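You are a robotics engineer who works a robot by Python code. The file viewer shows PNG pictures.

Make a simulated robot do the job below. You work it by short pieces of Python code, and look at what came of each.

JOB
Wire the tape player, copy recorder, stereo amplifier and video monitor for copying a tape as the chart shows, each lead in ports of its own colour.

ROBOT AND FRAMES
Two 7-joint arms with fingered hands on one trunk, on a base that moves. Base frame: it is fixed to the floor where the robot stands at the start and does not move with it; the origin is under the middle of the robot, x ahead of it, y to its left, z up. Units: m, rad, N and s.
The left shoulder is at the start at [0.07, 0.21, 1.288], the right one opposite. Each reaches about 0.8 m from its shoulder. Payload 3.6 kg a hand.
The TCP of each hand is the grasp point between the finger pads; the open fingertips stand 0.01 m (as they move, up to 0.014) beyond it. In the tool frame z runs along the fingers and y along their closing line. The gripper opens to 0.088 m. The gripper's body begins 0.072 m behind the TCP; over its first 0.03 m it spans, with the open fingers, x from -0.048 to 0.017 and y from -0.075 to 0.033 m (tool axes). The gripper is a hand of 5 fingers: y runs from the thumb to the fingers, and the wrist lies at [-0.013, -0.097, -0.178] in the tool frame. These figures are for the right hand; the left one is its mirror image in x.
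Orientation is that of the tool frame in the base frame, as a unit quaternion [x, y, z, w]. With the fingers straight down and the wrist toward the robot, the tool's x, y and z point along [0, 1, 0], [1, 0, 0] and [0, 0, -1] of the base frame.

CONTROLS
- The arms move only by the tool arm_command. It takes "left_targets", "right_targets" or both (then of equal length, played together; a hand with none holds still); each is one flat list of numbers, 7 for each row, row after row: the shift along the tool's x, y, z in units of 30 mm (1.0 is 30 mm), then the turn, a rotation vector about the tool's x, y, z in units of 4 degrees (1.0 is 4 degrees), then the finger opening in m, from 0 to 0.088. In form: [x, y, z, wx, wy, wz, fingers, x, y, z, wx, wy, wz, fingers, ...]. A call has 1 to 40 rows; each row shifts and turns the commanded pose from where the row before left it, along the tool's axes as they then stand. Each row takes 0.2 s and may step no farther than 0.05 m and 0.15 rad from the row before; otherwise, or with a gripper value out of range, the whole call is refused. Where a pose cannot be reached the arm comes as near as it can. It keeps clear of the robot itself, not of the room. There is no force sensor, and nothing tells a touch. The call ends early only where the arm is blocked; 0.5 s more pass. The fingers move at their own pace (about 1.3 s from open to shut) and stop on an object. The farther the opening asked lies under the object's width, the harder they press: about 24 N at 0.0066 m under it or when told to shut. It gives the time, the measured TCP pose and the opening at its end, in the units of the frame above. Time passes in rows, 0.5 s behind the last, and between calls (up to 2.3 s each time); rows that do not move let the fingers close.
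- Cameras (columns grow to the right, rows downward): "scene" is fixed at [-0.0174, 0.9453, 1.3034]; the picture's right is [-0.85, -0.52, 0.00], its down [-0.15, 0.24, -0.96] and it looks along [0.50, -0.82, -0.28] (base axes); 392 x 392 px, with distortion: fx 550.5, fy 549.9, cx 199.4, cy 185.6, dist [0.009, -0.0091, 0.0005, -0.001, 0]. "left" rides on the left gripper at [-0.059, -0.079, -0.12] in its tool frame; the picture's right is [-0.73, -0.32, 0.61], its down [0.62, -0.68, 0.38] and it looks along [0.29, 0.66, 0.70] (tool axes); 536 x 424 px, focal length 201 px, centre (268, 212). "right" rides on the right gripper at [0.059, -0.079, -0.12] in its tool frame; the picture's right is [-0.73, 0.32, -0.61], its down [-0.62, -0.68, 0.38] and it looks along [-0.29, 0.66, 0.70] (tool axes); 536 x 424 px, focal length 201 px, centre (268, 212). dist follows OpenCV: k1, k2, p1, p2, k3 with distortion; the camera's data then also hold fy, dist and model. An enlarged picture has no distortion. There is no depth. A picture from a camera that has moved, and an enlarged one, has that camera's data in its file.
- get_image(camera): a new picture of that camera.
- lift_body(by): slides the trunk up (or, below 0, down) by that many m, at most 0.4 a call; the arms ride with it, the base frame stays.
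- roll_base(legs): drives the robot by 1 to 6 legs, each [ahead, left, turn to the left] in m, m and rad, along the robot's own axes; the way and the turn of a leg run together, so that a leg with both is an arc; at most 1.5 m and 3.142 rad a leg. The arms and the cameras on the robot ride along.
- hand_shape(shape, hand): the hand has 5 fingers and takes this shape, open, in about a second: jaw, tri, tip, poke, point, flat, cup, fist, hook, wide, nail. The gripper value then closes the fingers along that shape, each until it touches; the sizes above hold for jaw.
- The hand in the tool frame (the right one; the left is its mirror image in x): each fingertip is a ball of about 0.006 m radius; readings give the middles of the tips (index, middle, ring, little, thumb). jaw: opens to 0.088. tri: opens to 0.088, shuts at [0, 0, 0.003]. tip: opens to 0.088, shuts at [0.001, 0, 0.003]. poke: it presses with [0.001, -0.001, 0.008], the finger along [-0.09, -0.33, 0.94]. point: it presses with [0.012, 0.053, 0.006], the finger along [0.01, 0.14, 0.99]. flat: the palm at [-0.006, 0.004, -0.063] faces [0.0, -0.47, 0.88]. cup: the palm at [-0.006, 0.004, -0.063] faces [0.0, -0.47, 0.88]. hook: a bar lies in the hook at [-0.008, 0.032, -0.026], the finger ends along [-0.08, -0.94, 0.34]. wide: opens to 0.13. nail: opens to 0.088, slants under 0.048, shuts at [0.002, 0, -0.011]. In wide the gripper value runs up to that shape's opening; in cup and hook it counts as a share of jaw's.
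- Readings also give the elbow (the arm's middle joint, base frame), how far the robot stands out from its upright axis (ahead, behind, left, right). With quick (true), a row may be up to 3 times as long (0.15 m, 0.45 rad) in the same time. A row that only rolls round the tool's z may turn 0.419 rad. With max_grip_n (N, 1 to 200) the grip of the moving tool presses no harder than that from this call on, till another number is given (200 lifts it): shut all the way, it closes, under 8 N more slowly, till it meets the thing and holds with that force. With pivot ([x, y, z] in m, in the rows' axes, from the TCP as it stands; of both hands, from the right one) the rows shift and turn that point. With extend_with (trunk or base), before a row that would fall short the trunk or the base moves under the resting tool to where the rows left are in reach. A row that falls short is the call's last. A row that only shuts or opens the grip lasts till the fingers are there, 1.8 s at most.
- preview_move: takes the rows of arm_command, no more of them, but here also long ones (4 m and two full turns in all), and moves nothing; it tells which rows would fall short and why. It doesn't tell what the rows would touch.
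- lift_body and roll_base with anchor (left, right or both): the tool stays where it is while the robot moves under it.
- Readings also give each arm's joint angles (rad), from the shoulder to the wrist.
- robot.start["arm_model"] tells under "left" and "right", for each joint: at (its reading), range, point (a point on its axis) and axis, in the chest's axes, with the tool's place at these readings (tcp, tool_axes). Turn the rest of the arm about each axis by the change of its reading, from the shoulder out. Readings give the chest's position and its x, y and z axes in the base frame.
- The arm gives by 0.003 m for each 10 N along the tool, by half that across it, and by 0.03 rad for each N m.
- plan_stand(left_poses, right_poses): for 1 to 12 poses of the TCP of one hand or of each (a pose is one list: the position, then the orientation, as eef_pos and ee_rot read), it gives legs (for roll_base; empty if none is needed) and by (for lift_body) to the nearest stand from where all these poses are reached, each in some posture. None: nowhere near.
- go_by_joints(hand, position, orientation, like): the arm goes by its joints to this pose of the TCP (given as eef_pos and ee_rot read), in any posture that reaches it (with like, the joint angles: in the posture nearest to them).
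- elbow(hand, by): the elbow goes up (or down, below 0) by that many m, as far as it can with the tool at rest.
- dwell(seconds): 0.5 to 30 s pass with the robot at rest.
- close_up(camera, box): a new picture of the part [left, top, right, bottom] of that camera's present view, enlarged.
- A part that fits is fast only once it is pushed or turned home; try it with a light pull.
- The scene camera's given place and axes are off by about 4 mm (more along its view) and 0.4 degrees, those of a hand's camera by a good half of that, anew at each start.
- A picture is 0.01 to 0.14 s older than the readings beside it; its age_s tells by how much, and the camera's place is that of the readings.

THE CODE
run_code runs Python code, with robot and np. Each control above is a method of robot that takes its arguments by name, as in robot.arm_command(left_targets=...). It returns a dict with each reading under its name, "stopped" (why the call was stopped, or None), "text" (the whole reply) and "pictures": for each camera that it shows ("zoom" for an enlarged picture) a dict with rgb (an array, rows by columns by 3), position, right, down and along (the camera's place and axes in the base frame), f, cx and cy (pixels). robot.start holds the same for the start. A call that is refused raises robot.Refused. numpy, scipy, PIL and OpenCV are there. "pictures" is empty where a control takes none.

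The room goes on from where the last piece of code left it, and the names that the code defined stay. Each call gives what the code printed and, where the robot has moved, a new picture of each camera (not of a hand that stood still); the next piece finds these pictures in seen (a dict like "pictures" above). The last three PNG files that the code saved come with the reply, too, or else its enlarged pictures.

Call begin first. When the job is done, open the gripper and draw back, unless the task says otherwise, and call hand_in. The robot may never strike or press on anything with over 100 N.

Request:
begin()

```text
The code runs in /workdir/runs/start0.
time_s: 0.0
left_eef_pos: [0.558, 0.0731, 1.0769]
left_ee_rot: [0.707, 0.707, 0.0, -0.001]
left_gripper_width: 0.0875
left_shape: jaw
left_fingertips: [[-0.0053, 0.0489, 0.0016], [0.0091, 0.0506, 0.0027], [0.0232, 0.0495, -0.001], [0.0366, 0.0483, -0.016], [-0.0004, -0.0503, 0.0008]]
left_joint angles: [1.41, 0.579, -1.478, 1.841, 0.824, -1.414, 1.29]
left_elbow: [0.3392, 0.3531, 1.2472]
right_eef_pos: [0.4436, -0.3585, 1.0416]
right_ee_rot: [0.707, 0.707, 0.0, -0.001]
right_gripper_width: 0.0876
right_shape: jaw
right_fingertips: [[0.0046, 0.0486, 0.0027], [-0.0092, 0.0503, 0.0034], [-0.0232, 0.0505, -0.0003], [-0.0358, 0.0477, -0.0155], [0.0001, -0.0502, 0.0005]]
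right_joint angles: [-0.134, 1.189, 0.11, 2.203, 0.897, -1.213, 0.581]
right_elbow: [0.0853, -0.4976, 1.1736]
trunk travel left (down, up): [-0.824, 0.116]
robot x, y, heading: [-0.0011, -0.0009, 0.001]
stands out: [0.622, 0.267, 0.414, 0.573]
chest position: [0.0028, -0.0023, 1.2883]
chest axes: [[1.0, 0.0, -0.0024], [0.0, 1.0, 0.0009], [0.0024, -0.0009, 1.0]]
at 0 s; pictures: scene, right, left
```

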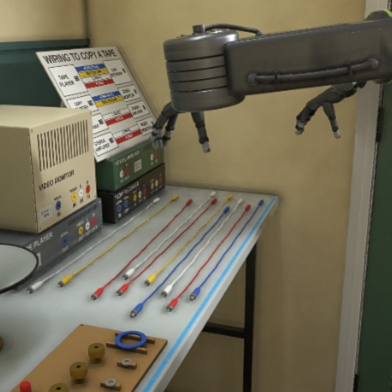

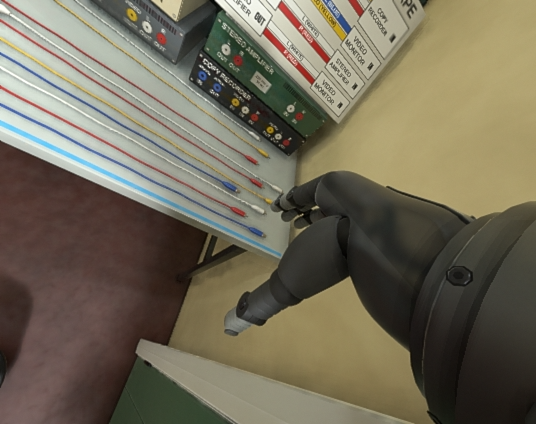

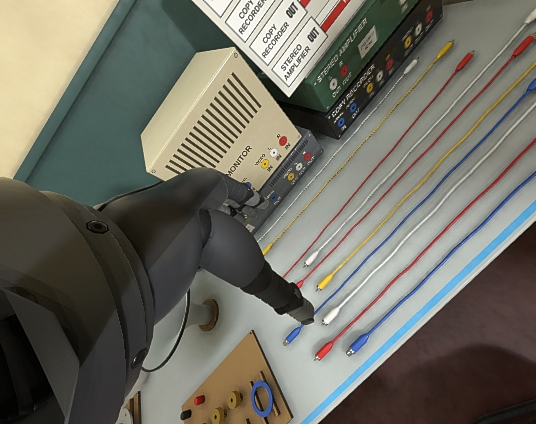

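```python
import numpy as np, cv2, json
from PIL import Image
print({k:(v if k not in('pictures','arm_model','text') else '...') for k,v in robot.start.items()})
print(robot.start['arm_model'])
for c,p in robot.start['pictures'].items():
    print(c,{k:v for k,v in p.items() if k!='rgb'})
r=robot.close_up(camera='scene',box=[30,35,170,175])
print(r['text'])
print({k:v for k,v in r['pictures']['zoom'].items() if k!='rgb'}, r['pictures']['zoom']['rgb'].shape)
r=robot.close_up(camera='scene',box=[0,130,170,300])
r=robot.close_up(camera='right',box=[180,0,430,180])
```

```text
{'stopped': None, 'text': '...', 'time_s': 0.0, 'left_eef_pos': [0.558, 0.0731, 1.0769], 'left_ee_rot': [0.707, 0.707, 0.0, -0.001], 'left_gripper_width': 0.0875, 'left_shape': 'jaw', 'left_fingertips': [[-0.0053, 0.0489, 0.0016], [0.0091, 0.0506, 0.0027], [0.0232, 0.0495, -0.001], [0.0366, 0.0483, -0.016], [-0.0004, -0.0503, 0.0008]], 'left_joint angles': [1.41, 0.579, -1.478, 1.841, 0.824, -1.414, 1.29], 'left_elbow': [0.3392, 0.3531, 1.2472], 'right_eef_pos': [0.4436, -0.3585, 1.0416], 'right_ee_rot': [0.707, 0.707, 0.0, -0.001], 'right_gripper_width': 0.0876, 'right_shape': 'jaw', 'right_fingertips': [[0.0046, 0.0486, 0.0027], [-0.0092, 0.0503, 0.0034], [-0.0232, 0.0505, -0.0003], [-0.0358, 0.0477, -0.0155], [0.0001, -0.0502, 0.0005]], 'right_joint angles': [-0.134, 1.189, 0.11, 2.203, 0.897, -1.213, 0.581], 'right_elbow': [0.0853, -0.4976, 1.1736], 'trunk travel left (down, up)': [-0.824, 0.116], 'robot x, y, heading': [-0.0011, -0.0009, 0.001], 'stands out': [0.622, 0.267, 0.414, 0.573], 'chest position': [0.0028, -0.0023, 1.2883], 'chest axes': [[1.0, 0.0, -0.0024], [0.0, 1.0, 0.0009], [0.0024, -0.0009, 1.0]], 'pictures': '...', 'arm_model': '...'}
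{'left': {'at': [1.40953, 0.57893, -1.47777, 1.84045, 0.82345, -1.41372, 1.2905], 'range': [[-1.15192, 2.96706], [-0.40143, 2.56563], [-2.56563, 2.56563], [0.03491, 2.51327], [-2.86234, 2.86234], [-1.41372, 1.41372], [-3.00197, 3.00197]], 'point': [[0.0669, 0.1436, 0.0002], [0.0669, 0.2115, 0.0001], [0.1429, 0.2618, -0.0121], [0.3365, 0.355, -0.0405], [0.3931, 0.2755, -0.0403], [0.455, 0.0875, -0.0321], [0.4882, 0.0875, -0.0759]], 'axis': [[0.0, -1.0, 0.0009], [0.1582, 0.0009, 0.9874], [-0.8265, -0.547, 0.1329], [-0.1073, -0.0787, -0.9911], [-0.3123, 0.9491, -0.0415], [-0.7652, -0.2773, -0.581], [-0.6048, 0.0007, 0.7963]], 'slides': [False, False, False, False, False, False, False], 'tcp': [0.5525, 0.0748, -0.2095], 'tool_axes': [[-0.0001, 1.0, -0.0009], [1.0, 0.0001, 0.0038], [0.0038, -0.0009, -1.0]]}, 'right': {'at': [-0.13439, 1.18927, 0.11048, 2.20295, 0.8978, -1.21335, 0.58137], 'range': [[-1.15192, 2.96706], [-0.40143, 2.56563], [-2.56563, 2.56563], [0.03491, 2.51327], [-2.86234, 2.86234], [-1.41372, 1.41372], [-3.00197, 3.00197]], 'point': [[0.0669, -0.1412, 0.0004], [0.0669, -0.2091, 0.0005], [0.0624, -0.2945, -0.0334], [0.0809, -0.4951, -0.1133], [0.1747, -0.4696, -0.1044], [0.34, -0.3675, -0.066], [0.3733, -0.3675, -0.1098]], 'axis': [[0.0, -1.0, 0.0009], [-0.9913, 0.0001, 0.1316], [-0.049, -0.9285, -0.3682], [0.0122, -0.3692, 0.9293], [0.8347, 0.5155, 0.1939], [0.4382, -0.8348, 0.3334], [0.6047, -0.0007, -0.7965]], 'slides': [False, False, False, False, False, False, False], 'tcp': [0.4375, -0.3551, -0.2435], 'tool_axes': [[-0.0009, 1.0, -0.0015], [1.0, 0.0009, 0.0036], [0.0036, -0.0015, -1.0]]}}
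scene {'position': array([-0.0174,  0.9453,  1.3034]), 'right': array([-0.8536, -0.521 ,  0.    ]), 'down': array([-0.1483,  0.2429, -0.9587]), 'along': array([ 0.4994, -0.8183, -0.2846]), 'f': 550.5, 'cx': 199.4, 'cy': 185.6, 'fy': 549.9, 'dist': array([ 0.009 , -0.0091,  0.0005, -0.001 ,  0.    ]), 'model': 'radial', 'age_s': 0.017}
right {'position': array([ 0.3627, -0.2997,  1.1625]), 'right': array([ 0.323 , -0.726 ,  0.6071]), 'down': array([-0.6811, -0.6238, -0.3835]), 'along': array([ 0.6571, -0.2896, -0.696 ]), 'f': 201.2, 'cx': 268.0, 'cy': 212.0, 'age_s': 0.044}
left {'position': array([0.4796, 0.0139, 1.196 ]), 'right': array([-0.3234, -0.7252, -0.6078]), 'down': array([-0.6816,  0.624 , -0.3821]), 'along': array([ 0.6564,  0.2908, -0.6962]), 'f': 201.2, 'cx': 268.0, 'cy': 212.0, 'age_s': 0.018}
2.80 times; it has an f, cx and cy of its own
{'position': array([-0.0174,  0.9453,  1.3034]), 'right': array([-0.8536, -0.521 ,  0.    ]), 'down': array([-0.1483,  0.2429, -0.9587]), 'along': array([ 0.4994, -0.8183, -0.2846]), 'f': 1539.8, 'cx': 473.5, 'cy': 421.5, 'age_s': 0.017} (392, 392, 3)
at 0 s; pictures: 002_zoom.png, 003_zoom.png, 004_zoom.png
```

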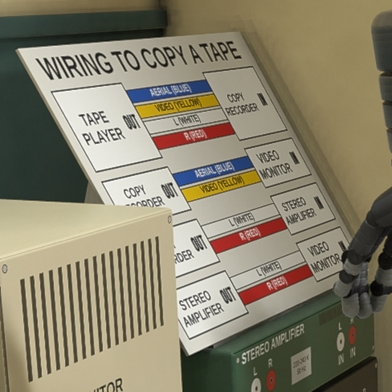

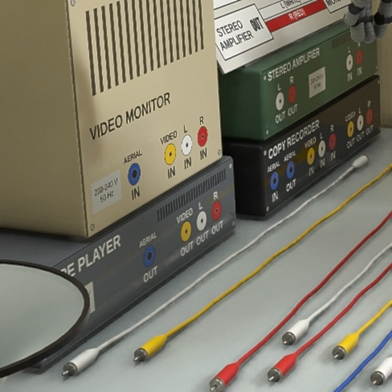

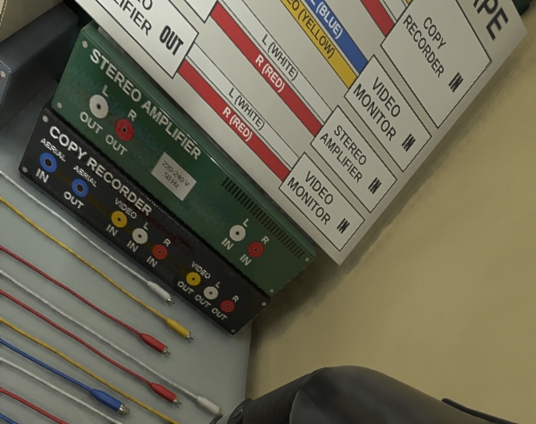

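```python
from scipy.spatial.transform import Rotation as Rot
def ray(p,u,v):
    x=(u-p['cx'])/p['f']; y=(v-p['cy'])/p.get('fy',p['f'])
    if 'dist' in p:
        K=np.array([[p['f'],0,p['cx']],[0,p['fy'],p['cy']],[0,0,1]])
        x,y=cv2.undistortPoints(np.array([[[u,v]]],float),K,np.array(p['dist']))[0,0]
    d=np.array(p['along'])+x*np.array(p['right'])+y*np.array(p['down'])
    return np.array(p['position'],float),d/np.linalg.norm(d)
def proj(p,X):
    d=np.asarray(X,float)-p['position']
    z=d@p['along']
    return np.stack([p['cx']+p['f']*(d@p['right'])/z, p['cy']+p.get('fy',p['f'])*(d@p['down'])/z],-1)
def tri(obs):
    A=np.zeros((3,3));b=np.zeros(3);R=[]
    for p,u,v in obs:
        o,d=ray(p,u,v);M=np.eye(3)-np.outer(d,d);A+=M;b+=M@o;R.append((o,M))
    X=np.linalg.solve(A,b)
    return X,[round(float(np.linalg.norm(M@(X-o))),4) for o,M in R]
def onplane(p,u,v,axis=2,val=0.):
    o,d=ray(p,u,v);t=(val-o[axis])/d[axis];return o+t*d
def cu(cam,box):
    return robot.close_up(camera=cam,box=[int(b) for b in box])['pictures']['zoom']
np.set_printoptions(precision=4,suppress=True,linewidth=160)
P0=robot.start['pictures']
zs=cu('scene',[0,170,200,330])
zl=cu('left',[230,100,364,206])
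zl2=cu('left',[270,240,404,380])
for z in (zs,zl,zl2): print(z['rgb'].shape,z['f'],z['cx'],z['cy'])
```

```text
(392, 392, 3) 1081.2 390.7 69.5
(424, 536, 3) 804.6 152.0 448.0
(424, 536, 3) 609.2 59.0 -84.8
at 0 s; pictures: 005_zoom.png, 006_zoom.png, 007_zoom.png
```

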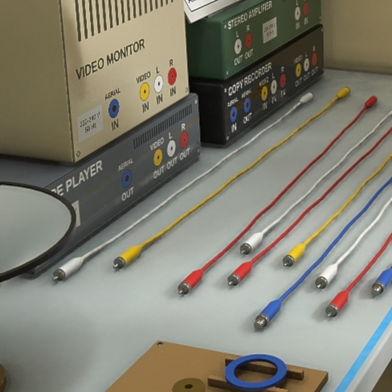

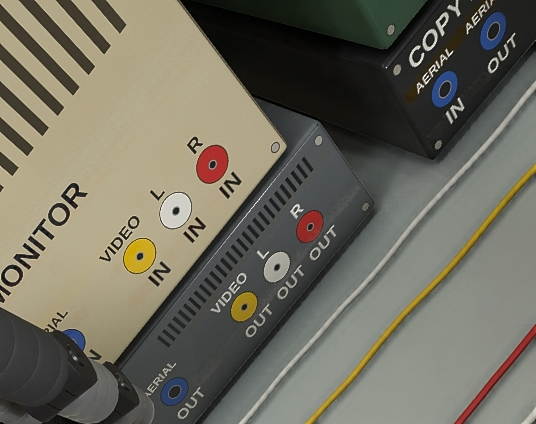

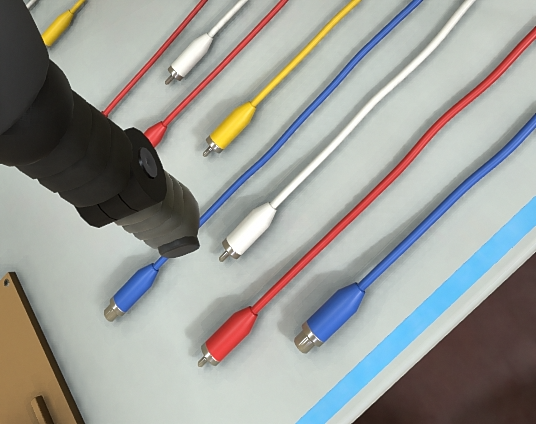

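```python
pts={'mon_y':((145,91),(139.5,256.5)),'mon_w':((158,84),(175.5,210)),'mon_r':((172,76),(212.5,164)),
'tp_y':((158,157),(244,306)),'tp_w':((171,148),(276.5,267)),'tp_r':((184,139),(310,227)),'tp_b':((126,179),(174.5,391.5)),
'cr_bin':((234,115),(444.5,90)),'cr_bout':((247,107),(493,32))}
for k,(a,b) in pts.items(): print(k,*tri([(zs,*a),(zl,*b)]))
pl={'blue7':((260,323),(113,312)),'red9':((331,312),(210,354)),'white8':((321,283),(230,251)),'yel6':((287,261),(212,146)),'wh4':((245,249),(174,73))}
for k,(a,b) in pl.items(): print(k,*tri([(zs,*a),(zl2,*b)]))
```

```text
mon_y [0.8434 0.0814 0.9286] [0.0035, 0.0035]
mon_w [0.8522 0.0507 0.9276] [0.0038, 0.0038]
mon_r [0.858  0.0202 0.9285] [0.0036, 0.0036]
tp_y [0.8501 0.0621 0.8401] [0.0046, 0.0046]
tp_w [0.8569 0.0319 0.8403] [0.0044, 0.0044]
tp_r [0.8631 0.0014 0.8411] [0.0043, 0.0043]
tp_b [0.8354 0.1298 0.8387] [0.0044, 0.0044]
cr_bin [ 0.8726 -0.1056  0.8403] [0.0055, 0.0055]
cr_bout [ 0.8838 -0.1465  0.838 ] [0.0058, 0.0058]
blue7 [0.5468 0.2591 0.8035] [0.0055, 0.0055]
red9 [0.5044 0.2076 0.8019] [0.0058, 0.0058]
white8 [0.5435 0.1678 0.8036] [0.0058, 0.0058]
yel6 [0.5994 0.1471 0.8042] [0.0054, 0.0054]
wh4 [0.6542 0.1468 0.8042] [0.0056, 0.0056]
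at 0 s; pictures: none, as the robot has not moved
```

```python
S=dict(robot.start)
def upd(r):
    global S
    for k,v in r.items():
        if k not in('pictures',): S[k]=v
    if r.get('stopped'): print('STOPPED:',r['stopped'])
    return r
def grip(hand,w,n=1,**kw):
    return upd(robot.arm_command(**{hand+'_targets':[0,0,0,0,0,0,w]*n},**kw))
for sh in ['tri','nail','tip']:
    r=upd(robot.hand_shape(shape=sh,hand='right'))
    print(sh,r['right_gripper_width'],r['right_fingertips'])
    for w in (0.03,0.012):
        r=grip('right',w)
        print(sh,w,r['right_gripper_width'],r['right_fingertips'],r['time_s'])
print(r['text'])
print(r['pictures'].keys())
z=cu('scene',[280,70,370,160])
```

```text
tri 0.0862 [[0.0067, 0.0495, 0.0023], [-0.0067, 0.0496, 0.0036], [-0.0205, -0.0071, -0.042], [-0.031, -0.0069, -0.048], [0.0001, -0.0502, 0.0005]]
tri 0.03 0.0305 [[0.0079, 0.0207, 0.0031], [-0.0069, 0.0209, 0.003], [-0.0208, -0.0058, -0.0454], [-0.0309, -0.0067, -0.0522], [-0.0003, -0.021, 0.0023]] 3.5
tri 0.012 0.0111 [[0.0066, 0.0125, 0.0029], [-0.0076, 0.0128, 0.003], [-0.0208, -0.0058, -0.0454], [-0.0298, -0.0068, -0.0523], [-0.0002, -0.0114, 0.001]] 5.2
nail 0.086 [[0.0015, 0.0495, 0.0029], [-0.0077, -0.0029, -0.0385], [-0.0208, -0.0058, -0.0454], [-0.0317, -0.0076, -0.0525], [0.0001, -0.0492, 0.0017]]
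nail 0.03 0.03 [[0.0014, 0.0219, -0.0104], [-0.0077, -0.0035, -0.0398], [-0.0208, -0.0058, -0.0454], [-0.0294, -0.0078, -0.0514], [0.0004, -0.0211, -0.013]] 8.1
nail 0.012 0.0104 [[0.0031, 0.01, -0.0112], [-0.0067, -0.0029, -0.0401], [-0.0207, -0.006, -0.047], [-0.0316, -0.0066, -0.0526], [0.002, -0.0109, -0.0118]] 9.6
tip 0.0797 [[-0.0005, 0.0479, 0.0025], [-0.0067, -0.0029, -0.0401], [-0.0205, -0.0066, -0.0458], [-0.0316, -0.0066, -0.0526], [0.0006, -0.0486, 0.0014]]
tip 0.03 0.0271 [[0.0001, 0.0194, 0.0042], [-0.0067, -0.0029, -0.0401], [-0.0205, -0.0066, -0.0458], [-0.0298, -0.0065, -0.052], [-0.0006, -0.0208, 0.0026]] 12.4
tip 0.012 0.0097 [[0.0004, 0.0097, 0.0035], [-0.0067, -0.0029, -0.0401], [-0.0205, -0.0066, -0.0458], [-0.0298, -0.0065, -0.052], [0.0004, -0.011, 0.0018]] 13.8
time_s: 13.8
left_eef_pos: [0.5578, 0.0728, 1.0765]
left_ee_rot: [0.707, 0.707, 0.0, -0.001]
left_gripper_width: 0.0875
left_shape: jaw
left_fingertips: [[-0.0053, 0.0489, 0.0016], [0.0091, 0.0506, 0.0027], [0.0232, 0.0495, -0.001], [0.0366, 0.0483, -0.016], [-0.0004, -0.0503, 0.0008]]
left_joint angles: [1.408, 0.578, -1.478, 1.84, 0.824, -1.415, 1.29]
left_elbow: [0.3404, 0.3512, 1.2466]
right_eef_pos: [0.4403, -0.3546, 1.0427]
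right_ee_rot: [0.707, 0.708, 0.0, -0.002]
right_gripper_width: 0.0097
right_shape: tip
right_fingertips: [[0.0004, 0.0097, 0.0035], [-0.0067, -0.0029, -0.0401], [-0.0205, -0.0066, -0.0458], [-0.0298, -0.0065, -0.052], [0.0004, -0.011, 0.0018]]
right_joint angles: [-0.14, 1.19, 0.117, 2.21, 0.901, -1.216, 0.585]
right_elbow: [0.0809, -0.4971, 1.1745]
right joints allow a turn about the tool's z of: [0.349, -1.396]
trunk travel left (down, up): [-0.824, 0.116]
robot x, y, heading: [-0.0011, -0.0009, 0.001]
stands out: [0.622, 0.267, 0.414, 0.574]
chest position: [0.0028, -0.0023, 1.2883]
chest axes: [[1.0, 0.0, -0.0024], [0.0, 1.0, 0.0009], [0.0024, -0.0009, 1.0]]
dict_keys([])
at 14 s; pictures: scene, right, 017_zoom.png
```

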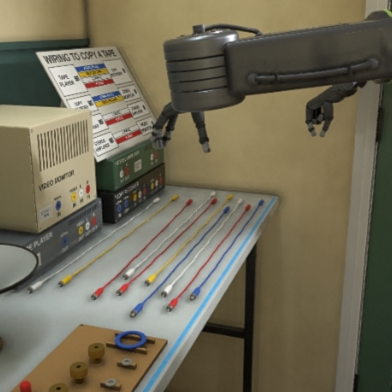

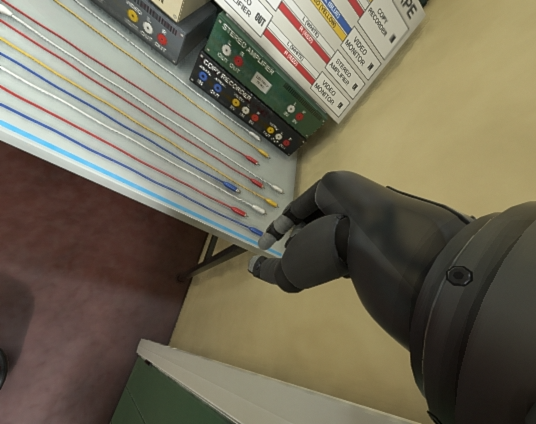

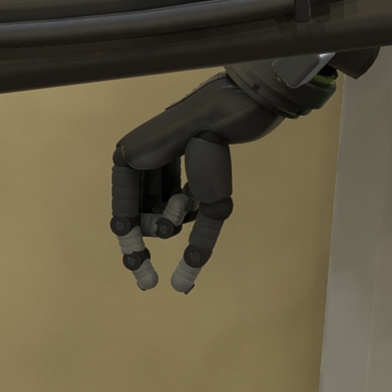

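```python
z=cu('right',[225,205,315,295])
z=cu('scene',[290,95,345,150])
def pose(hand):
    return np.array(S[hand+'_eef_pos'],float),Rot.from_quat(S[hand+'_ee_rot']).as_matrix()
print(pose('right'))
print(S['right_ee_rot'], repr(S['right_eef_pos']))
print([m for m in dir(robot) if not m.startswith('_')])
```

```text
(array([ 0.4403, -0.3546,  1.0427]), array([[-0.0014,  1.    , -0.0028],
       [ 1.    ,  0.0014,  0.0028],
       [ 0.0028, -0.0028, -1.    ]]))
[0.707, 0.708, 0.0, -0.002] [0.4403, -0.3546, 1.0427]
['Refused', 'start']
at 14 s; pictures: 019_zoom.png, 020_zoom.png
```

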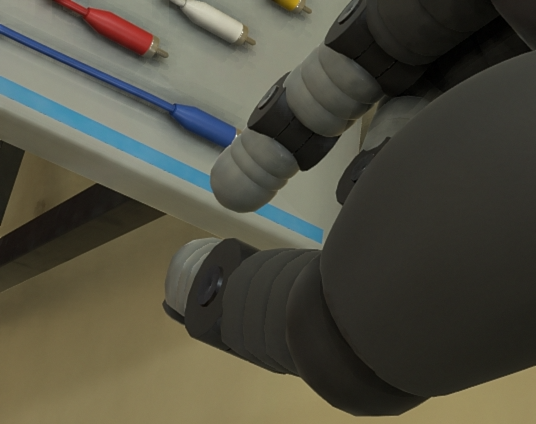

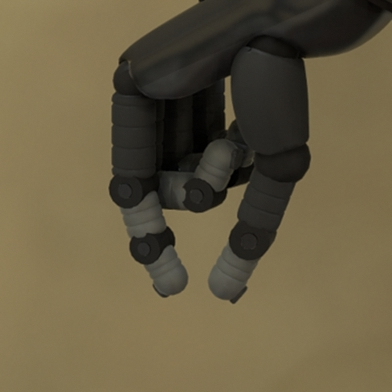

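```python
def warp(p,O,ex,ey,nx,ny,res):
    # picture of the plane: pixel (i,j) -> O+ex*i*res+ey*j*res
    I,J=np.meshgrid(np.arange(nx),np.arange(ny))
    X=np.asarray(O,float)+I[...,None]*res*np.asarray(ex,float)+J[...,None]*res*np.asarray(ey,float)
    uv=proj(p,X).astype(np.float32)
    z=(X-p['position'])@p['along']
    uv[z<0.01]=-10
    return cv2.remap(np.ascontiguousarray(p['rgb']),uv[...,0],uv[...,1],cv2.INTER_CUBIC)
def save(name,im): Image.fromarray(im).save(name)
def topmap(p,z=0.80,x1=1.05,y1=0.6,nx=1200,ny=750,res=0.001):
    im=warp(p,[x1,y1,z],[0,-1,0],[-1,0,0],nx,ny,res)
    for y in np.arange(-0.6,0.61,0.1):
        i=int((y1-y)/res); cv2.line(im,(i,0),(i,12),(255,0,255),1); cv2.putText(im,'%.1f'%y,(i-12,25),0,0.4,(255,0,255),1)
    for x in np.arange(0.3,1.05,0.1):
        j=int((x1-x)/res); cv2.line(im,(0,j),(12,j),(255,0,255),1); cv2.putText(im,'%.1f'%x,(14,j+4),0,0.4,(255,0,255),1)
    return im
save('a.png',topmap(P0['left'])); save('b.png',topmap(P0['right'])); save('c.png',topmap(P0['scene']))
```

```text
at 14 s; pictures: a.png, b.png, c.png
```

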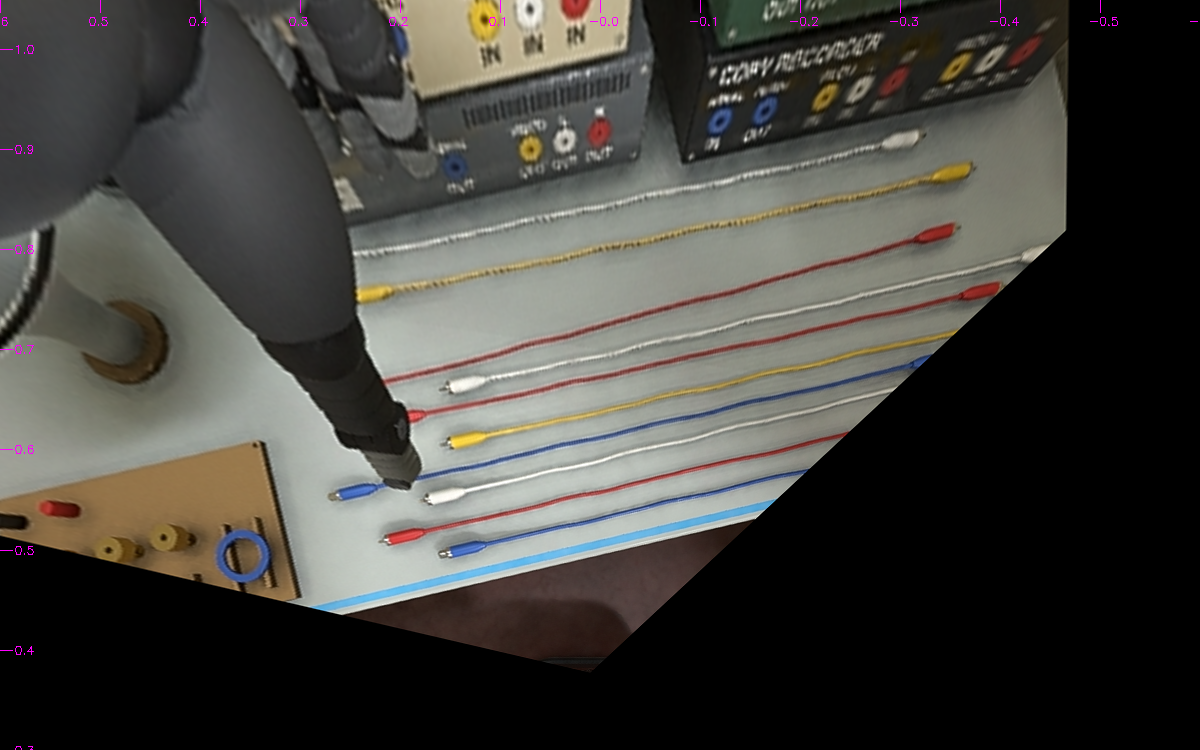

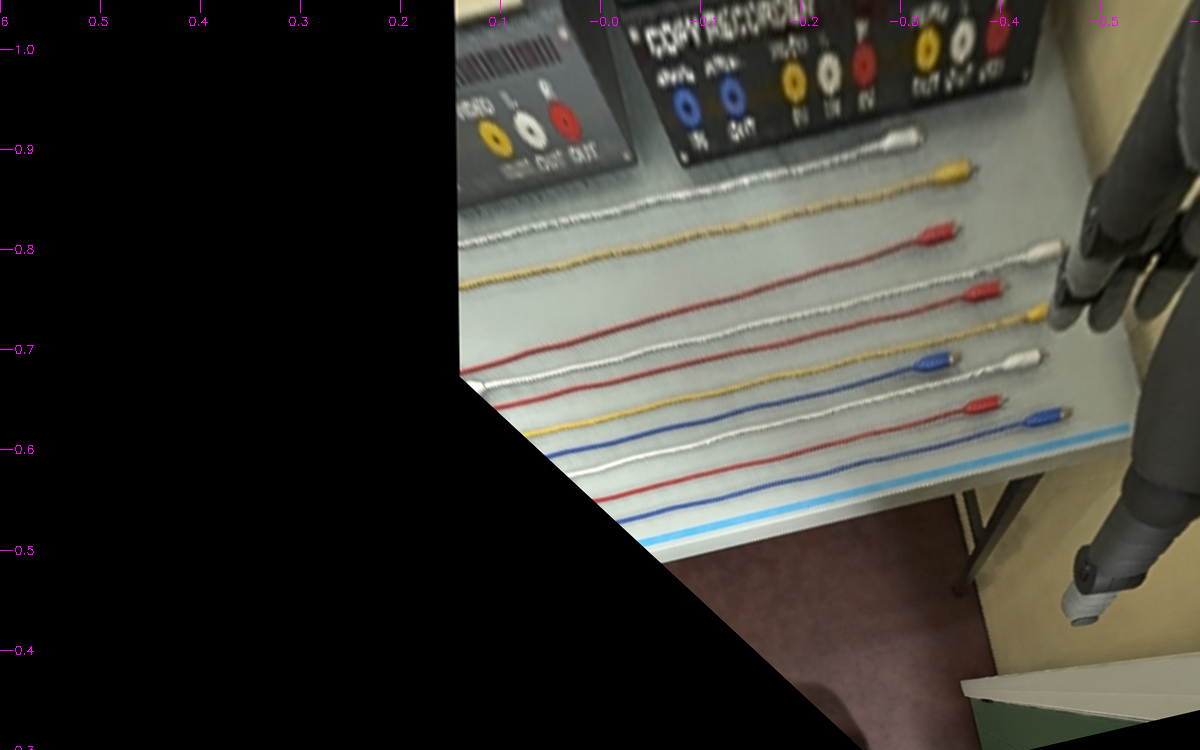

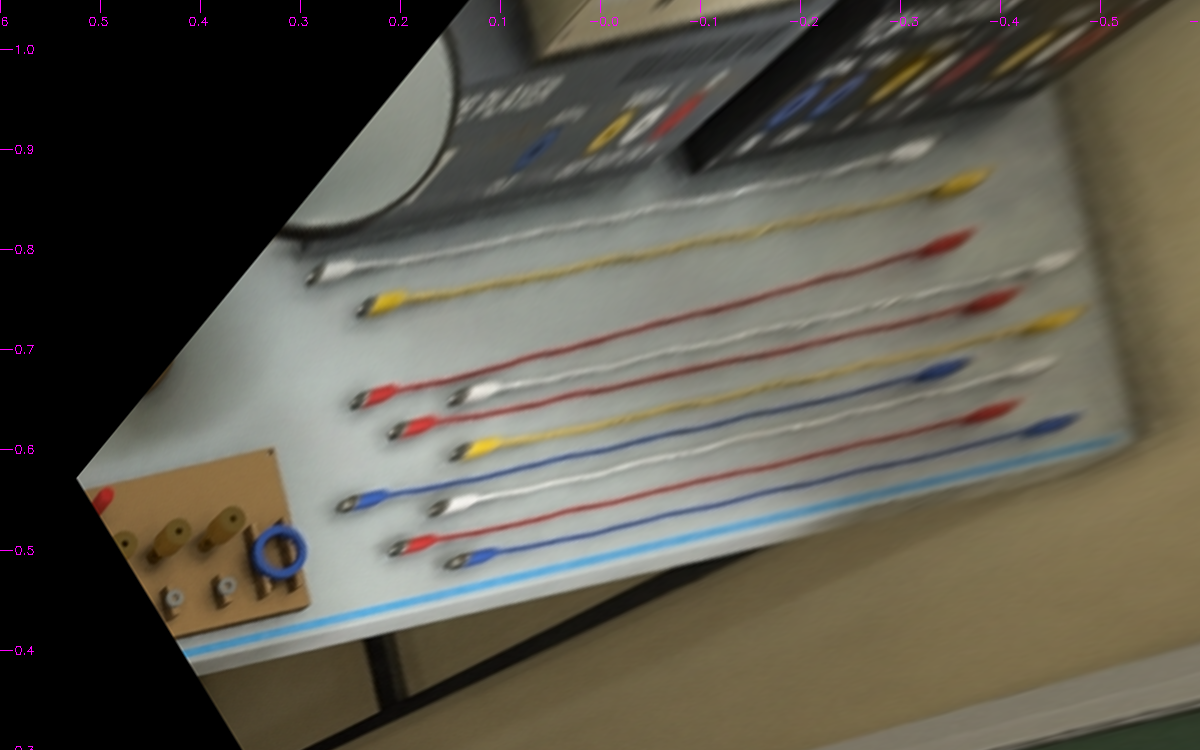

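```python
from scipy.optimize import least_squares
AM=robot.start['arm_model']
TH=np.radians(12.6)
def Rz(a): return Rot.from_rotvec([0,0,a]).as_matrix()
def Rx(a): return Rot.from_rotvec([a,0,0]).as_matrix()
def Ry(a): return Rot.from_rotvec([0,a,0]).as_matrix()
RT=Rz(TH)
def T2B(p): return np.asarray(p,float)@RT.T
def B2T(p): return np.asarray(p,float)@RT
def rodr(a,t):
    K=np.array([[0,-a[2],a[1]],[a[2],0,-a[0]],[-a[1],a[0],0]]);return np.eye(3)+np.sin(t)*K+(1-np.cos(t))*K@K
ARM={}
for h in('left','right'):
    m=AM[h];ax=np.array(m['axis']);ax/=np.linalg.norm(ax,axis=1)[:,None]
    ARM[h]=dict(q0=np.array(m['at']),ax=ax,pt=np.array(m['point']),tcp=np.array(m['tcp']),R=Rot.from_matrix(np.array(m['tool_axes']).T).as_matrix(),rng=np.array(m['range']))
def fk(h,q,full=False):
    m=ARM[h];R=np.eye(3);t=np.zeros(3);P=[];A=[]
    for i in range(7):
        P.append(R@m['pt'][i]+t);A.append(R@m['ax'][i])
        Ri=rodr(m['ax'][i],q[i]-m['q0'][i]);ti=m['pt'][i]-Ri@m['pt'][i]
        t=R@ti+t;R=R@Ri
    p=R@m['tcp']+t
    if full: return p,R@m['R'],np.array(P),np.array(A)
    return p,R@m['R']
def ik(h,p,R,q0,it=60):
    # chest frame; damped LS with a push to mid-range
    m=ARM[h];q=np.array(q0,float);lo,hi=m['rng'].T;mid=(lo+hi)/2;half=(hi-lo)/2
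    for k in range(it):
        pp,RR,P,A=fk(h,q,True)
        e=np.r_[p-pp,0.3*Rot.from_matrix(R@RR.T).as_rotvec()]
        J=np.vstack([np.cross(A,pp-P).T,0.3*A.T])
        Ji=J.T@np.linalg.inv(J@J.T+1e-4*np.eye(6))
        u=(q-mid)/half
        g=-u**5*0.3 if k<it-10 else 0*u
        dq=Ji@e+(np.eye(7)-Ji@J)@g
        n=np.abs(dq).max()
        if n>0.3:dq*=0.3/n
        q=np.clip(q+dq,lo,hi)
    pp,RR=fk(h,q)
    err=np.linalg.norm(np.r_[p-pp,0.3*Rot.from_matrix(R@RR.T).as_rotvec()])
    return q,err,np.minimum(q-lo,hi-q).min()
ALPHA=np.radians(38)
def gripR(hand,d,roll=0.,a=None):
    # tool orientation that holds a plug pointing along d (index side forward); roll>0 lifts the thumb side
    a=ALPHA if a is None else a
    d=np.asarray(d,float);d=d/np.linalg.norm(d);s=1 if hand=='right' else -1
    up=np.array([0,0,1.])-d[2]*d;up/=np.linalg.norm(up)
    up=rodr(d,s*roll)@up
    z=np.sin(a)*d-np.cos(a)*up
    x=s*(np.cos(a)*d+np.sin(a)*up)
    return np.stack([x,np.cross(z,x),z],1)
print(gripR('right',[1,0,0],0.7)@[-0.013,-0.097,-0.178],gripR('left',[1,0,0],0.7)@[0.013,-0.097,-0.178])
print(gripR('right',[1,0,0],0.)@[-0.013,-0.097,-0.178],gripR('left',[0,-1,0],0.)@[0.013,-0.097,-0.178])
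def test(h,stand,poses,verbose=False):
    # stand: x',y',heading',chest z ; poses in table frame
    Rb=Rz(stand[2]);o=np.array([stand[0],stand[1],stand[3]]);out=[]
    q=np.array([0.6,0.8,-0.5,1.5,0.8,-0.8,0.8])
    for p,R in poses:
        q1,e,mg=ik(h,Rb.T@(np.array(p)-o),Rb.T@R,q)
        _,_,P,_=fk(h,q1,True)
        out.append(mg if e<1e-3 else -e)
        if verbose: print(np.round(q1,2),round(e,4),round(mg,2),'elbow',np.round(Rb@P[3]+o,2))
    return np.array(out)
pk=gripR('left',[0,-1,0]);ins=gripR('left',[1,0,0],np.radians(42))
posesL=[([0.52,-0.57,0.80],pk),([0.68,-0.61,0.80],pk),([0.80,-0.5,0.80],pk),([0.815,-0.587,0.84],ins),([0.815,-0.29,0.84],ins),([0.815,-0.31,0.91],ins),([0.70,-0.4,0.9],ins)]
for st in [(0.2,-0.25,-0.6,1.2),(0.18,-0.3,-0.8,1.15),(0.2,-0.3,-0.6,1.25),(0.2,-0.3,-0.4,1.15)]:
    print(st);test('left',st,posesL,True)
```

```text
[-0.1198 -0.011   0.1636] [-0.1198  0.011   0.1636]
[-0.1198  0.097   0.1323] [-0.097   0.1198  0.1323]
(0.2, -0.25, -0.6, 1.2)
[ 0.   -0.09 -0.78  1.72 -0.64 -1.1   1.67] 0.0 0.31 elbow [ 0.37 -0.17  0.9 ]
[ 0.47  0.04 -0.76  1.32 -0.25 -0.96  1.72] 0.0 0.44 elbow [ 0.5  -0.21  0.94]
[ 0.45  0.31 -0.56  1.36  0.09 -0.8   1.43] 0.0 0.61 elbow [ 0.54 -0.13  0.94]
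[ 0.94 -0.4   0.2   0.53 -0.83 -1.18  2.96] 0.0003 0.0 elbow [ 0.51 -0.35  1.06]
[ 0.28 -0.32  0.45  1.84 -0.49 -1.41  2.05] 0.0027 0.0 elbow [ 0.42 -0.25  0.92]
[ 0.47 -0.4   0.53  1.94 -0.69 -1.41  1.89] 0.0778 0.0 elbow [ 0.44 -0.29  0.96]
[ 0.12 -0.4  -0.02  2.04 -0.83 -1.41  2.27] 0.1073 0.0 elbow [ 0.36 -0.25  0.92]
(0.18, -0.3, -0.8, 1.15)
[-0.24 -0.05 -0.48  2.16 -0.59 -1.18  1.43] 0.0 0.24 elbow [ 0.33 -0.19  0.85]
[ 0.2   0.19 -0.34  1.8  -0.18 -1.14  1.45] 0.0 0.27 elbow [ 0.47 -0.23  0.86]
[ 0.19  0.67 -0.29  1.74  0.27 -0.92  1.49] 0.0 0.5 elbow [ 0.56 -0.12  0.91]
[ 0.72 -0.4   0.49  1.31 -0.89 -1.38  2.46] 0.0032 0.0 elbow [ 0.45 -0.43  0.95]
[ 0.83 -0.4   1.31  2.07 -0.64 -1.35  1.34] 0.0288 0.0 elbow [ 0.47 -0.43  0.96]
[-0.07  1.09  0.08  2.18  0.63 -1.41  3.  ] 0.1271 0.0 elbow [ 0.59 -0.02  1.01]
[ 0.29 -0.4   0.35  2.4  -0.92 -1.41  1.87] 0.2029 0.0 elbow [ 0.38 -0.36  0.88]
(0.2, -0.3, -0.6, 1.25)
[-0.12  0.02 -0.74  1.74 -0.67 -0.95  1.74] 0.0 0.42 elbow [ 0.36 -0.17  0.94]
[ 0.31  0.1  -0.67  1.36 -0.31 -0.83  1.69] 0.0 0.5 elbow [ 0.48 -0.22  0.97]
[ 0.32  0.34 -0.47  1.33  0.11 -0.65  1.35] 0.0 0.75 elbow [ 0.52 -0.15  0.98]
[ 0.71 -0.37  0.18  0.79 -0.79 -1.15  2.84] 0.0 0.04 elbow [ 0.49 -0.37  1.05]
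[ 0.15 -0.19  0.46  1.79 -0.32 -1.33  2.09] 0.0 0.09 elbow [ 0.41 -0.24  0.95]
[ 0.35 -0.4   0.6   1.93 -0.52 -1.41  1.87] 0.0106 0.0 elbow [ 0.42 -0.32  0.99]
[-0.02 -0.4   0.07  2.08 -0.67 -1.41  2.28] 0.04 0.0 elbow [ 0.33 -0.27  0.97]
(0.2, -0.3, -0.4, 1.15)
[-0.05 -0.12 -0.85  1.9  -0.55 -1.18  1.43] 0.0 0.24 elbow [ 0.33 -0.19  0.85]
[ 0.56  0.04 -0.93  1.47 -0.1  -1.07  1.66] 0.0 0.34 elbow [ 0.5  -0.21  0.9 ]
[ 0.61  0.32 -0.77  1.44  0.25 -0.88  1.41] 0.0 0.53 elbow [ 0.55 -0.13  0.92]
[ 0.9  -0.4  -0.22  0.71 -0.49 -1.36  2.89] 0.0226 0.0 elbow [ 0.51 -0.34  1.  ]
[ 0.41 -0.4   0.42  1.85 -0.57 -1.41  1.86] 0.0475 0.0 elbow [ 0.43 -0.29  0.9 ]
[ 0.57 -0.4   0.42  1.95 -0.77 -1.41  1.75] 0.1524 0.0 elbow [ 0.47 -0.3   0.92]
[ 0.16 -0.4  -0.15  2.1  -0.88 -1.41  2.07] 0.1622 0.0 elbow [ 0.36 -0.27  0.88]
at 14 s; pictures: none, as the robot has not moved
```

```python
import itertools,time
t0=time.time()
res=[]
for roll in (40,55):
  ins=gripR('left',[1,0,0],np.radians(roll))
  posesL=[([0.54,-0.55,0.80],pk),([0.68,-0.61,0.80],pk),([0.815,-0.587,0.84],ins),([0.815,-0.29,0.84],ins),([0.815,-0.31,0.91],ins),([0.76,-0.55,0.86],ins)]
  for st in itertools.product((0.15,0.25),(-0.32,),(-0.9,-0.6,-0.3,0),(1.2,1.3,1.38)):
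    o=test('left',st,posesL);res.append((o.min(),roll,st,o))
res.sort(key=lambda r:-r[0])
for r in res[:14]: print(r[1],r[2],np.round(r[3],2))
print(time.time()-t0)
res=[]
pkR=gripR('right',[0,1,0])
for roll in (0,30):
  ins=gripR('right',[1,0,0],np.radians(roll))
  posesR=[([0.52,0.03,0.80],pkR),([0.78,0.06,0.80],pkR),([0.815,-0.05,0.84],ins),([0.815,-0.187,0.84],ins),([0.815,-0.04,0.93],ins),([0.815,-0.17,0.93],ins)]
  for st in itertools.product((0.15,0.25),(0.1,0.25,0.4),(-0.3,0,0.3),(1.2,1.3)):
    o=test('right',st,posesR);res.append((o.min(),roll,st,o))
res.sort(key=lambda r:-r[0])
for r in res[:10]: print(r[1],r[2],np.round(r[3],2))
for r in [r for r in res if r[1]==0][:5]: print(r[1],r[2],np.round(r[3],2))
```

```text
55 (0.15, -0.32, -0.9, 1.38) [0.42 0.47 0.27 0.46 0.3  0.12]
40 (0.15, -0.32, -0.9, 1.3) [0.55 0.62 0.16 0.25 0.12 0.09]
55 (0.15, -0.32, -0.6, 1.3) [0.53 0.49 0.12 0.3  0.08 0.1 ]
55 (0.25, -0.32, -0.9, 1.3) [0.49 0.53 0.09 0.3  0.07 0.07]
55 (0.15, -0.32, -0.9, 1.3) [0.55 0.62 0.15 0.27 0.06 0.14]
40 (0.25, -0.32, -0.9, 1.38) [0.42 0.41 0.08 0.23 0.22 0.06]
55 (0.25, -0.32, -0.9, 1.38) [0.42 0.41 0.04 0.29 0.29 0.05]
55 (0.25, -0.32, -0.6, 1.3) [0.47 0.46 0.05 0.27 0.04 0.05]
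40 (0.25, -0.32, -0.6, 1.3) [0.47 0.46 0.02 0.2  0.   0.  ]
55 (0.25, -0.32, -0.6, 1.38) [ 0.39  0.31 -0.    0.32  0.31  0.03]
40 (0.25, -0.32, -0.9, 1.3) [ 0.49  0.53  0.06  0.21 -0.    0.02]
55 (0.15, -0.32, -0.9, 1.2) [ 0.38  0.45  0.11  0.03 -0.01  0.04]
40 (0.15, -0.32, -0.9, 1.38) [ 0.42  0.47 -0.01  0.36  0.29  0.12]
40 (0.15, -0.32, -0.9, 1.2) [ 0.38  0.45  0.07  0.09 -0.02 -0.  ]
8.610671997070312
0 (0.25, 0.4, 0, 1.3) [0.89 0.53 0.55 0.75 0.35 0.48]
0 (0.15, 0.25, 0.3, 1.3) [0.43 0.78 0.44 0.68 0.33 0.42]
30 (0.25, 0.4, 0, 1.2) [0.64 0.59 0.3  0.51 0.27 0.43]
30 (0.25, 0.4, -0.3, 1.2) [0.66 0.52 0.3  0.34 0.26 0.37]
0 (0.15, 0.4, 0, 1.2) [0.53 0.45 0.46 0.25 0.28 0.41]
0 (0.15, 0.4, 0.3, 1.2) [0.31 0.48 0.41 0.64 0.22 0.35]
0 (0.25, 0.25, 0, 1.3) [0.63 0.94 0.35 0.53 0.21 0.33]
0 (0.25, 0.25, -0.3, 1.3) [0.74 0.6  0.29 0.44 0.19 0.34]
30 (0.25, 0.4, 0.3, 1.2) [0.2  0.53 0.3  0.52 0.18 0.31]
0 (0.25, 0.4, 0, 1.2) [0.64 0.59 0.33 0.48 0.18 0.21]
0 (0.25, 0.4, 0, 1.3) [0.89 0.53 0.55 0.75 0.35 0.48]
0 (0.15, 0.25, 0.3, 1.3) [0.43 0.78 0.44 0.68 0.33 0.42]
0 (0.15, 0.4, 0, 1.2) [0.53 0.45 0.46 0.25 0.28 0.41]
0 (0.15, 0.4, 0.3, 1.2) [0.31 0.48 0.41 0.64 0.22 0.35]
0 (0.25, 0.25, 0, 1.3) [0.63 0.94 0.35 0.53 0.21 0.33]
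at 14 s; pictures: none, as the robot has not moved
```

```python
GW={'left':0.0875,'right':0.012}
def rows_to(p0,R0,wps,w,step=0.03,rstep=0.12,ease=True):
    rows=[];p,R=p0.copy(),R0.copy()
    for p1,R1 in wps:
        rv=Rot.from_matrix(R.T@R1).as_rotvec()
        n=max(1,int(np.ceil(max(np.linalg.norm(p1-p)/step,np.linalg.norm(rv)/rstep))))
        dp=(p1-p)/n;dr=rv/n;dR=Rot.from_rotvec(dr).as_matrix()
        for i in range(n):
            rows.append(list(R.T@dp/0.03)+list(dr/np.radians(4))+[w]);p=p+dp;R=R@dR
    return rows
def send(hand,rows,**kw):
    r=None
    for i in range(0,len(rows),40):
        r=upd(robot.arm_command(**{hand+'_targets':[float(x) for row in rows[i:i+40] for x in row]},**kw))
        if r['stopped']: break
    return r
def poseT(hand):
    p,R=pose(hand);return B2T(p),RT.T@R
def errT(hand,p,R):
    p1,R1=poseT(hand);return p1-p,Rot.from_matrix(R1@R.T).as_rotvec()
def moveT(hand,wps,w=None,step=0.03,rstep=0.12,show=True,**kw):
    # waypoints in the table frame
    if w is not None: GW[hand]=w
    p0,R0=poseT(hand)
    wps=[(np.array(p,float),R0 if R is None else R) for p,R in wps]
    r=send(hand,rows_to(p0,R0,wps,GW[hand],step,rstep),**kw)
    if show:
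        e,er=errT(hand,*wps[-1]);print(hand,'at',poseT(hand)[0],'err mm',np.round(e*1000,1),'deg',np.round(np.degrees(er),1),'q',S[hand+'_joint angles'])
    return r
def prev(hand,wps):
    p0,R0=poseT(hand)
    wps=[(np.array(p,float),R0 if R is None else R) for p,R in wps]
    rows=rows_to(p0,R0,wps,GW[hand],0.1,0.3)
    r=robot.preview_move(**{hand+'_targets':[float(x) for row in rows for x in row]});print(r['text']);return r
def camT(p,hand=None):
    q=dict(p)
    for k in('position','right','down','along'): q[k]=B2T(p[k])
    if hand: q['tcp']=poseT(hand);q['hand']=hand
    return q
def img(cam): return camT(robot.get_image(camera=cam)['pictures'][cam],cam if cam!='scene' else None)
def zoom(cam,box): return camT(cu(cam,box),cam if cam!='scene' else None)
print(poseT('right'),poseT('left'))
pR,RR=poseT('right')
prev('right',[([0.50,-0.42,1.03],None)])
moveT('right',[([0.50,-0.42,1.03],None)])
moveT('right',[([0.50,-0.42,1.03],RR)])
```

```text
(array([ 0.3523, -0.4421,  1.0427]), array([[ 0.2168,  0.9762, -0.0021],
       [ 0.9762, -0.2168,  0.0034],
       [ 0.0028, -0.0028, -1.    ]])) (array([ 0.5602, -0.0506,  1.0765]), array([[ 0.2181,  0.9759, -0.0011],
       [ 0.9759, -0.2181,  0.0017],
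       [ 0.0014, -0.0014, -1.    ]]))
every row is in reach
right fingertips at the last pose, as now bent (base frame): [[0.591, -0.301, 1.027], [0.578, -0.309, 1.07], [0.575, -0.323, 1.076], [0.574, -0.332, 1.082], [0.57, -0.303, 1.028]]
right at [ 0.4997 -0.4238  1.0305] err mm [-0.3 -3.8  0.5] deg [-0.1  0.2 -0.1] q [0.724, 0.902, -0.649, 1.735, 0.782, -1.262, 0.548]
right at [ 0.5009 -0.4182  1.0298] err mm [ 0.9  1.8 -0.2] deg [ 0.  -0.   0.1] q [0.724, 0.894, -0.653, 1.74, 0.771, -1.267, 0.559]
at 16 s; pictures: scene, right
```

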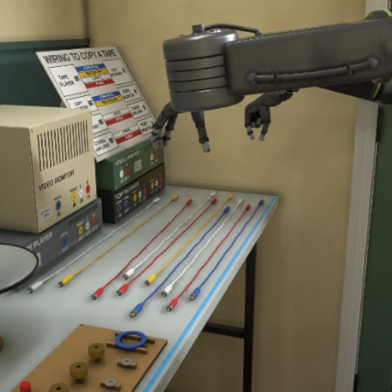

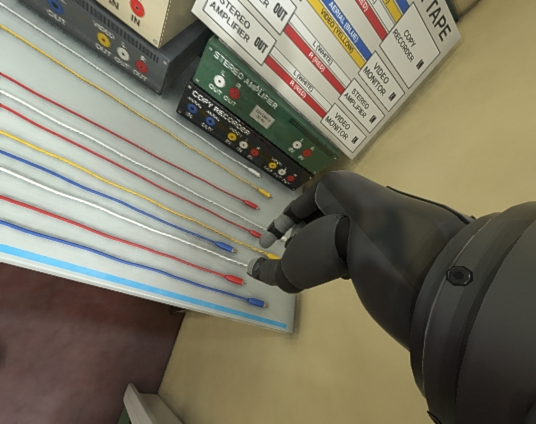

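```python
def rep(tag,h='right'): print(tag,np.round(poseT(h)[0]*1000,1),S[h+'_joint angles'],S['chest position'],S['robot x, y, heading'],S['time_s'])
def stepT(hand,d,n=1,hold=0):
    p,R=poseT(hand);d=R.T@np.array(d,float)/0.03/n
    return send(hand,[list(d)+[0,0,0,GW[hand]]]*n+[[0]*6+[GW[hand]]]*hold)
rep('now')
upd(robot.dwell(seconds=1));rep('dwell')
upd(robot.dwell(seconds=2));rep('dwell')
for i in range(2): stepT('right',[0,0,0]);rep('zero')
for i in range(4): stepT('right',[0,-0.001,0]);rep('y-1')
upd(robot.dwell(seconds=1));rep('dwell')
for i in range(4): stepT('right',[0,0.001,0]);rep('y+1')
for i in range(3): stepT('right',[0,0,0.001]);rep('z+1')
for i in range(3): stepT('right',[0,0,-0.001]);rep('z-1')
stepT('right',[0,0.03,0]);rep('y+30')
upd(robot.dwell(seconds=1));rep('dwell')
stepT('right',[0,0,0]);rep('zero')
stepT('right',[0,-0.03,0],hold=4);rep('y-30 hold')
upd(robot.dwell(seconds=1));rep('dwell')
stepT('right',[0,0,0]);rep('zero')
```

```text
now [ 500.9 -418.2 1029.8] [0.724, 0.894, -0.653, 1.74, 0.771, -1.267, 0.559] [0.0038, -0.0014, 1.2888] [-0.0011, -0.0009, 0.001] 16.2
dwell [ 501.1 -418.4 1029.9] [0.724, 0.894, -0.653, 1.74, 0.771, -1.267, 0.559] [0.004, -0.0015, 1.2888] [-0.0011, -0.0009, 0.001] 17.2
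dwell [ 501.1 -418.4 1029.9] [0.724, 0.894, -0.653, 1.74, 0.771, -1.267, 0.559] [0.0039, -0.0015, 1.2888] [-0.0011, -0.0009, 0.001] 19.2
zero [ 501.1 -418.4 1029.9] [0.724, 0.894, -0.653, 1.74, 0.771, -1.267, 0.559] [0.0039, -0.0015, 1.2888] [-0.0011, -0.0009, 0.001] 19.5
zero [ 501.1 -418.4 1029.9] [0.724, 0.894, -0.653, 1.74, 0.771, -1.267, 0.559] [0.0039, -0.0015, 1.2888] [-0.0011, -0.0009, 0.001] 19.8
y-1 [ 501.  -420.  1029.3] [0.721, 0.897, -0.649, 1.74, 0.773, -1.265, 0.557] [0.0039, -0.0015, 1.2888] [-0.0011, -0.0009, 0.001] 20.5
y-1 [ 501.4 -422.4 1028.5] [0.721, 0.897, -0.649, 1.737, 0.775, -1.262, 0.553] [0.0039, -0.0015, 1.2888] [-0.0011, -0.0009, 0.001] 21.1
y-1 [ 501.5 -422.6 1028.3] [0.721, 0.897, -0.649, 1.737, 0.775, -1.262, 0.553] [0.004, -0.0014, 1.2888] [-0.0011, -0.0009, 0.001] 21.4
y-1 [ 501.2 -423.2 1029.7] [0.723, 0.901, -0.648, 1.735, 0.778, -1.26, 0.55] [0.004, -0.0015, 1.2888] [-0.0011, -0.0009, 0.001] 22.0
dwell [ 500.9 -423.3 1029.4] [0.721, 0.901, -0.648, 1.735, 0.778, -1.26, 0.55] [0.0039, -0.0015, 1.2888] [-0.0011, -0.0009, 0.001] 23.0
y+1 [ 499.8 -422.8 1029.4] [0.719, 0.901, -0.648, 1.738, 0.777, -1.262, 0.552] [0.004, -0.0015, 1.2888] [-0.0011, -0.0009, 0.001] 23.5
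y+1 [ 502.  -420.2 1030. ] [0.723, 0.895, -0.649, 1.74, 0.773, -1.265, 0.557] [0.004, -0.0014, 1.2888] [-0.0011, -0.0009, 0.001] 24.1
y+1 [ 500.6 -418.9 1031.2] [0.721, 0.897, -0.649, 1.744, 0.771, -1.267, 0.559] [0.004, -0.0015, 1.2888] [-0.0011, -0.0009, 0.001] 24.7
y+1 [ 500.6 -418.2 1029.9] [0.723, 0.894, -0.651, 1.744, 0.77, -1.269, 0.56] [0.0039, -0.0015, 1.2888] [-0.0011, -0.0009, 0.001] 25.1
z+1 [ 500.8 -418.  1029.9] [0.723, 0.894, -0.651, 1.744, 0.77, -1.269, 0.56] [0.004, -0.0014, 1.2888] [-0.0011, -0.0009, 0.001] 25.3
z+1 [ 501.  -418.2 1031.6] [0.723, 0.895, -0.649, 1.745, 0.771, -1.271, 0.56] [0.004, -0.0015, 1.2888] [-0.0011, -0.0009, 0.001] 25.8
z+1 [ 501.  -419.  1032.8] [0.724, 0.895, -0.649, 1.747, 0.773, -1.272, 0.56] [0.004, -0.0015, 1.2888] [-0.0011, -0.0009, 0.001] 26.3
z-1 [ 500.7 -417.5 1031.8] [0.724, 0.894, -0.649, 1.745, 0.771, -1.272, 0.56] [0.0039, -0.0015, 1.2888] [-0.0011, -0.0009, 0.001] 26.7
z-1 [ 500.5 -419.  1030.3] [0.723, 0.894, -0.649, 1.745, 0.77, -1.271, 0.56] [0.0039, -0.0015, 1.2888] [-0.0011, -0.0009, 0.001] 27.1
z-1 [ 501.2 -417.7 1029.9] [0.719, 0.895, -0.651, 1.745, 0.77, -1.267, 0.56] [0.004, -0.0014, 1.2888] [-0.0011, -0.0009, 0.001] 27.6
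y+30 [ 499.6 -386.2 1029.6] [0.791, 0.899, -0.777, 1.805, 0.749, -1.279, 0.684] [0.0039, -0.0001, 1.2883] [-0.0011, -0.0009, 0.001] 28.3
dwell [ 499.2 -386.6 1029.6] [0.789, 0.901, -0.777, 1.805, 0.75, -1.279, 0.682] [0.0038, -0.0006, 1.2883] [-0.0011, -0.0009, 0.001] 29.3
zero [ 499.2 -386.6 1029.6] [0.789, 0.901, -0.777, 1.805, 0.75, -1.279, 0.682] [0.0038, -0.0006, 1.2883] [-0.0011, -0.0009, 0.001] 29.5
y-30 hold [ 500.9 -418.  1028.1] [0.784, 0.939, -0.752, 1.747, 0.805, -1.227, 0.607] [0.0038, -0.0006, 1.2883] [-0.0011, -0.0009, 0.001] 30.6
dwell [ 500.9 -417.9 1028.1] [0.784, 0.939, -0.752, 1.747, 0.803, -1.227, 0.609] [0.0039, 0.0006, 1.2873] [-0.0011, -0.0009, 0.001] 31.6
zero [ 500.9 -417.9 1028. ] [0.784, 0.939, -0.752, 1.747, 0.803, -1.227, 0.609] [0.0039, 0.0006, 1.2873] [-0.0011, -0.0009, 0.001] 31.9
at 32 s; pictures: scene
```

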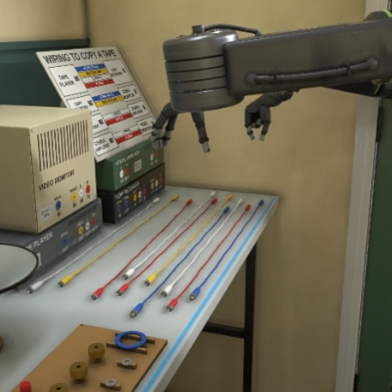

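```python
SV=[]
pr=img('right');pl=img('left');ps=img('scene')
zr=zoom('right',[170,50,330,200]);SV.append(zr)
def chest():
    return np.array(S['chest position']),np.array(S['chest axes']).T
def fkB(h,q):
    o,C=chest();p,R=fk(h,q);return o+C@p,C@R
def goq(h,q):
    p,R=fkB(h,q)
    r=upd(robot.go_by_joints(hand=h,position=[float(x) for x in p],orientation=[float(x) for x in Rot.from_matrix(R).as_quat()],like=[float(x) for x in q]))
    print('goq',S[h+'_joint angles'],poseT(h)[0],'elbow',B2T(S[h+'_elbow']));return r
qpark=np.array([-0.2,0.2,0,0.5,0,0,0])
print(fkB('left',qpark),fkB('right',qpark))
print(fkB('left',S['left_joint angles'])[0],pose('left')[0])
prev('left',[([0.38,0.25,1.03],Rz(0.3)@poseT('left')[1])])
```

```text
(array([0.1295, 0.3518, 0.5065]), array([[ 0.0397,  0.9412, -0.3354],
       [ 0.9801,  0.0287,  0.1965],
       [ 0.1946, -0.3365, -0.9214]])) (array([ 0.1295, -0.3486,  0.5066]), array([[-0.0397,  0.9412, -0.3356],
       [ 0.98  , -0.0288, -0.1967],
       [-0.1948, -0.3367, -0.9212]]))
[0.5555 0.0754 1.0765] [0.5582 0.0731 1.0769]
left hand would fall short: row 3, 4 (row 3: joint 4 at its end (1 is at the shoulder); short by 0.034 m and 0.035 rad; the last pose is in reach with the trunk moved by 0.1 m; with extend_with the robot looks for a place from which the rows are in reach)
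left fingertips at the last pose, as now bent (base frame): [[0.363, 0.337, 1.027], [0.36, 0.351, 1.026], [0.356, 0.364, 1.029], [0.35, 0.376, 1.045], [0.267, 0.313, 1.028]]
at 32 s; pictures: scene, 054_zoom.png
```

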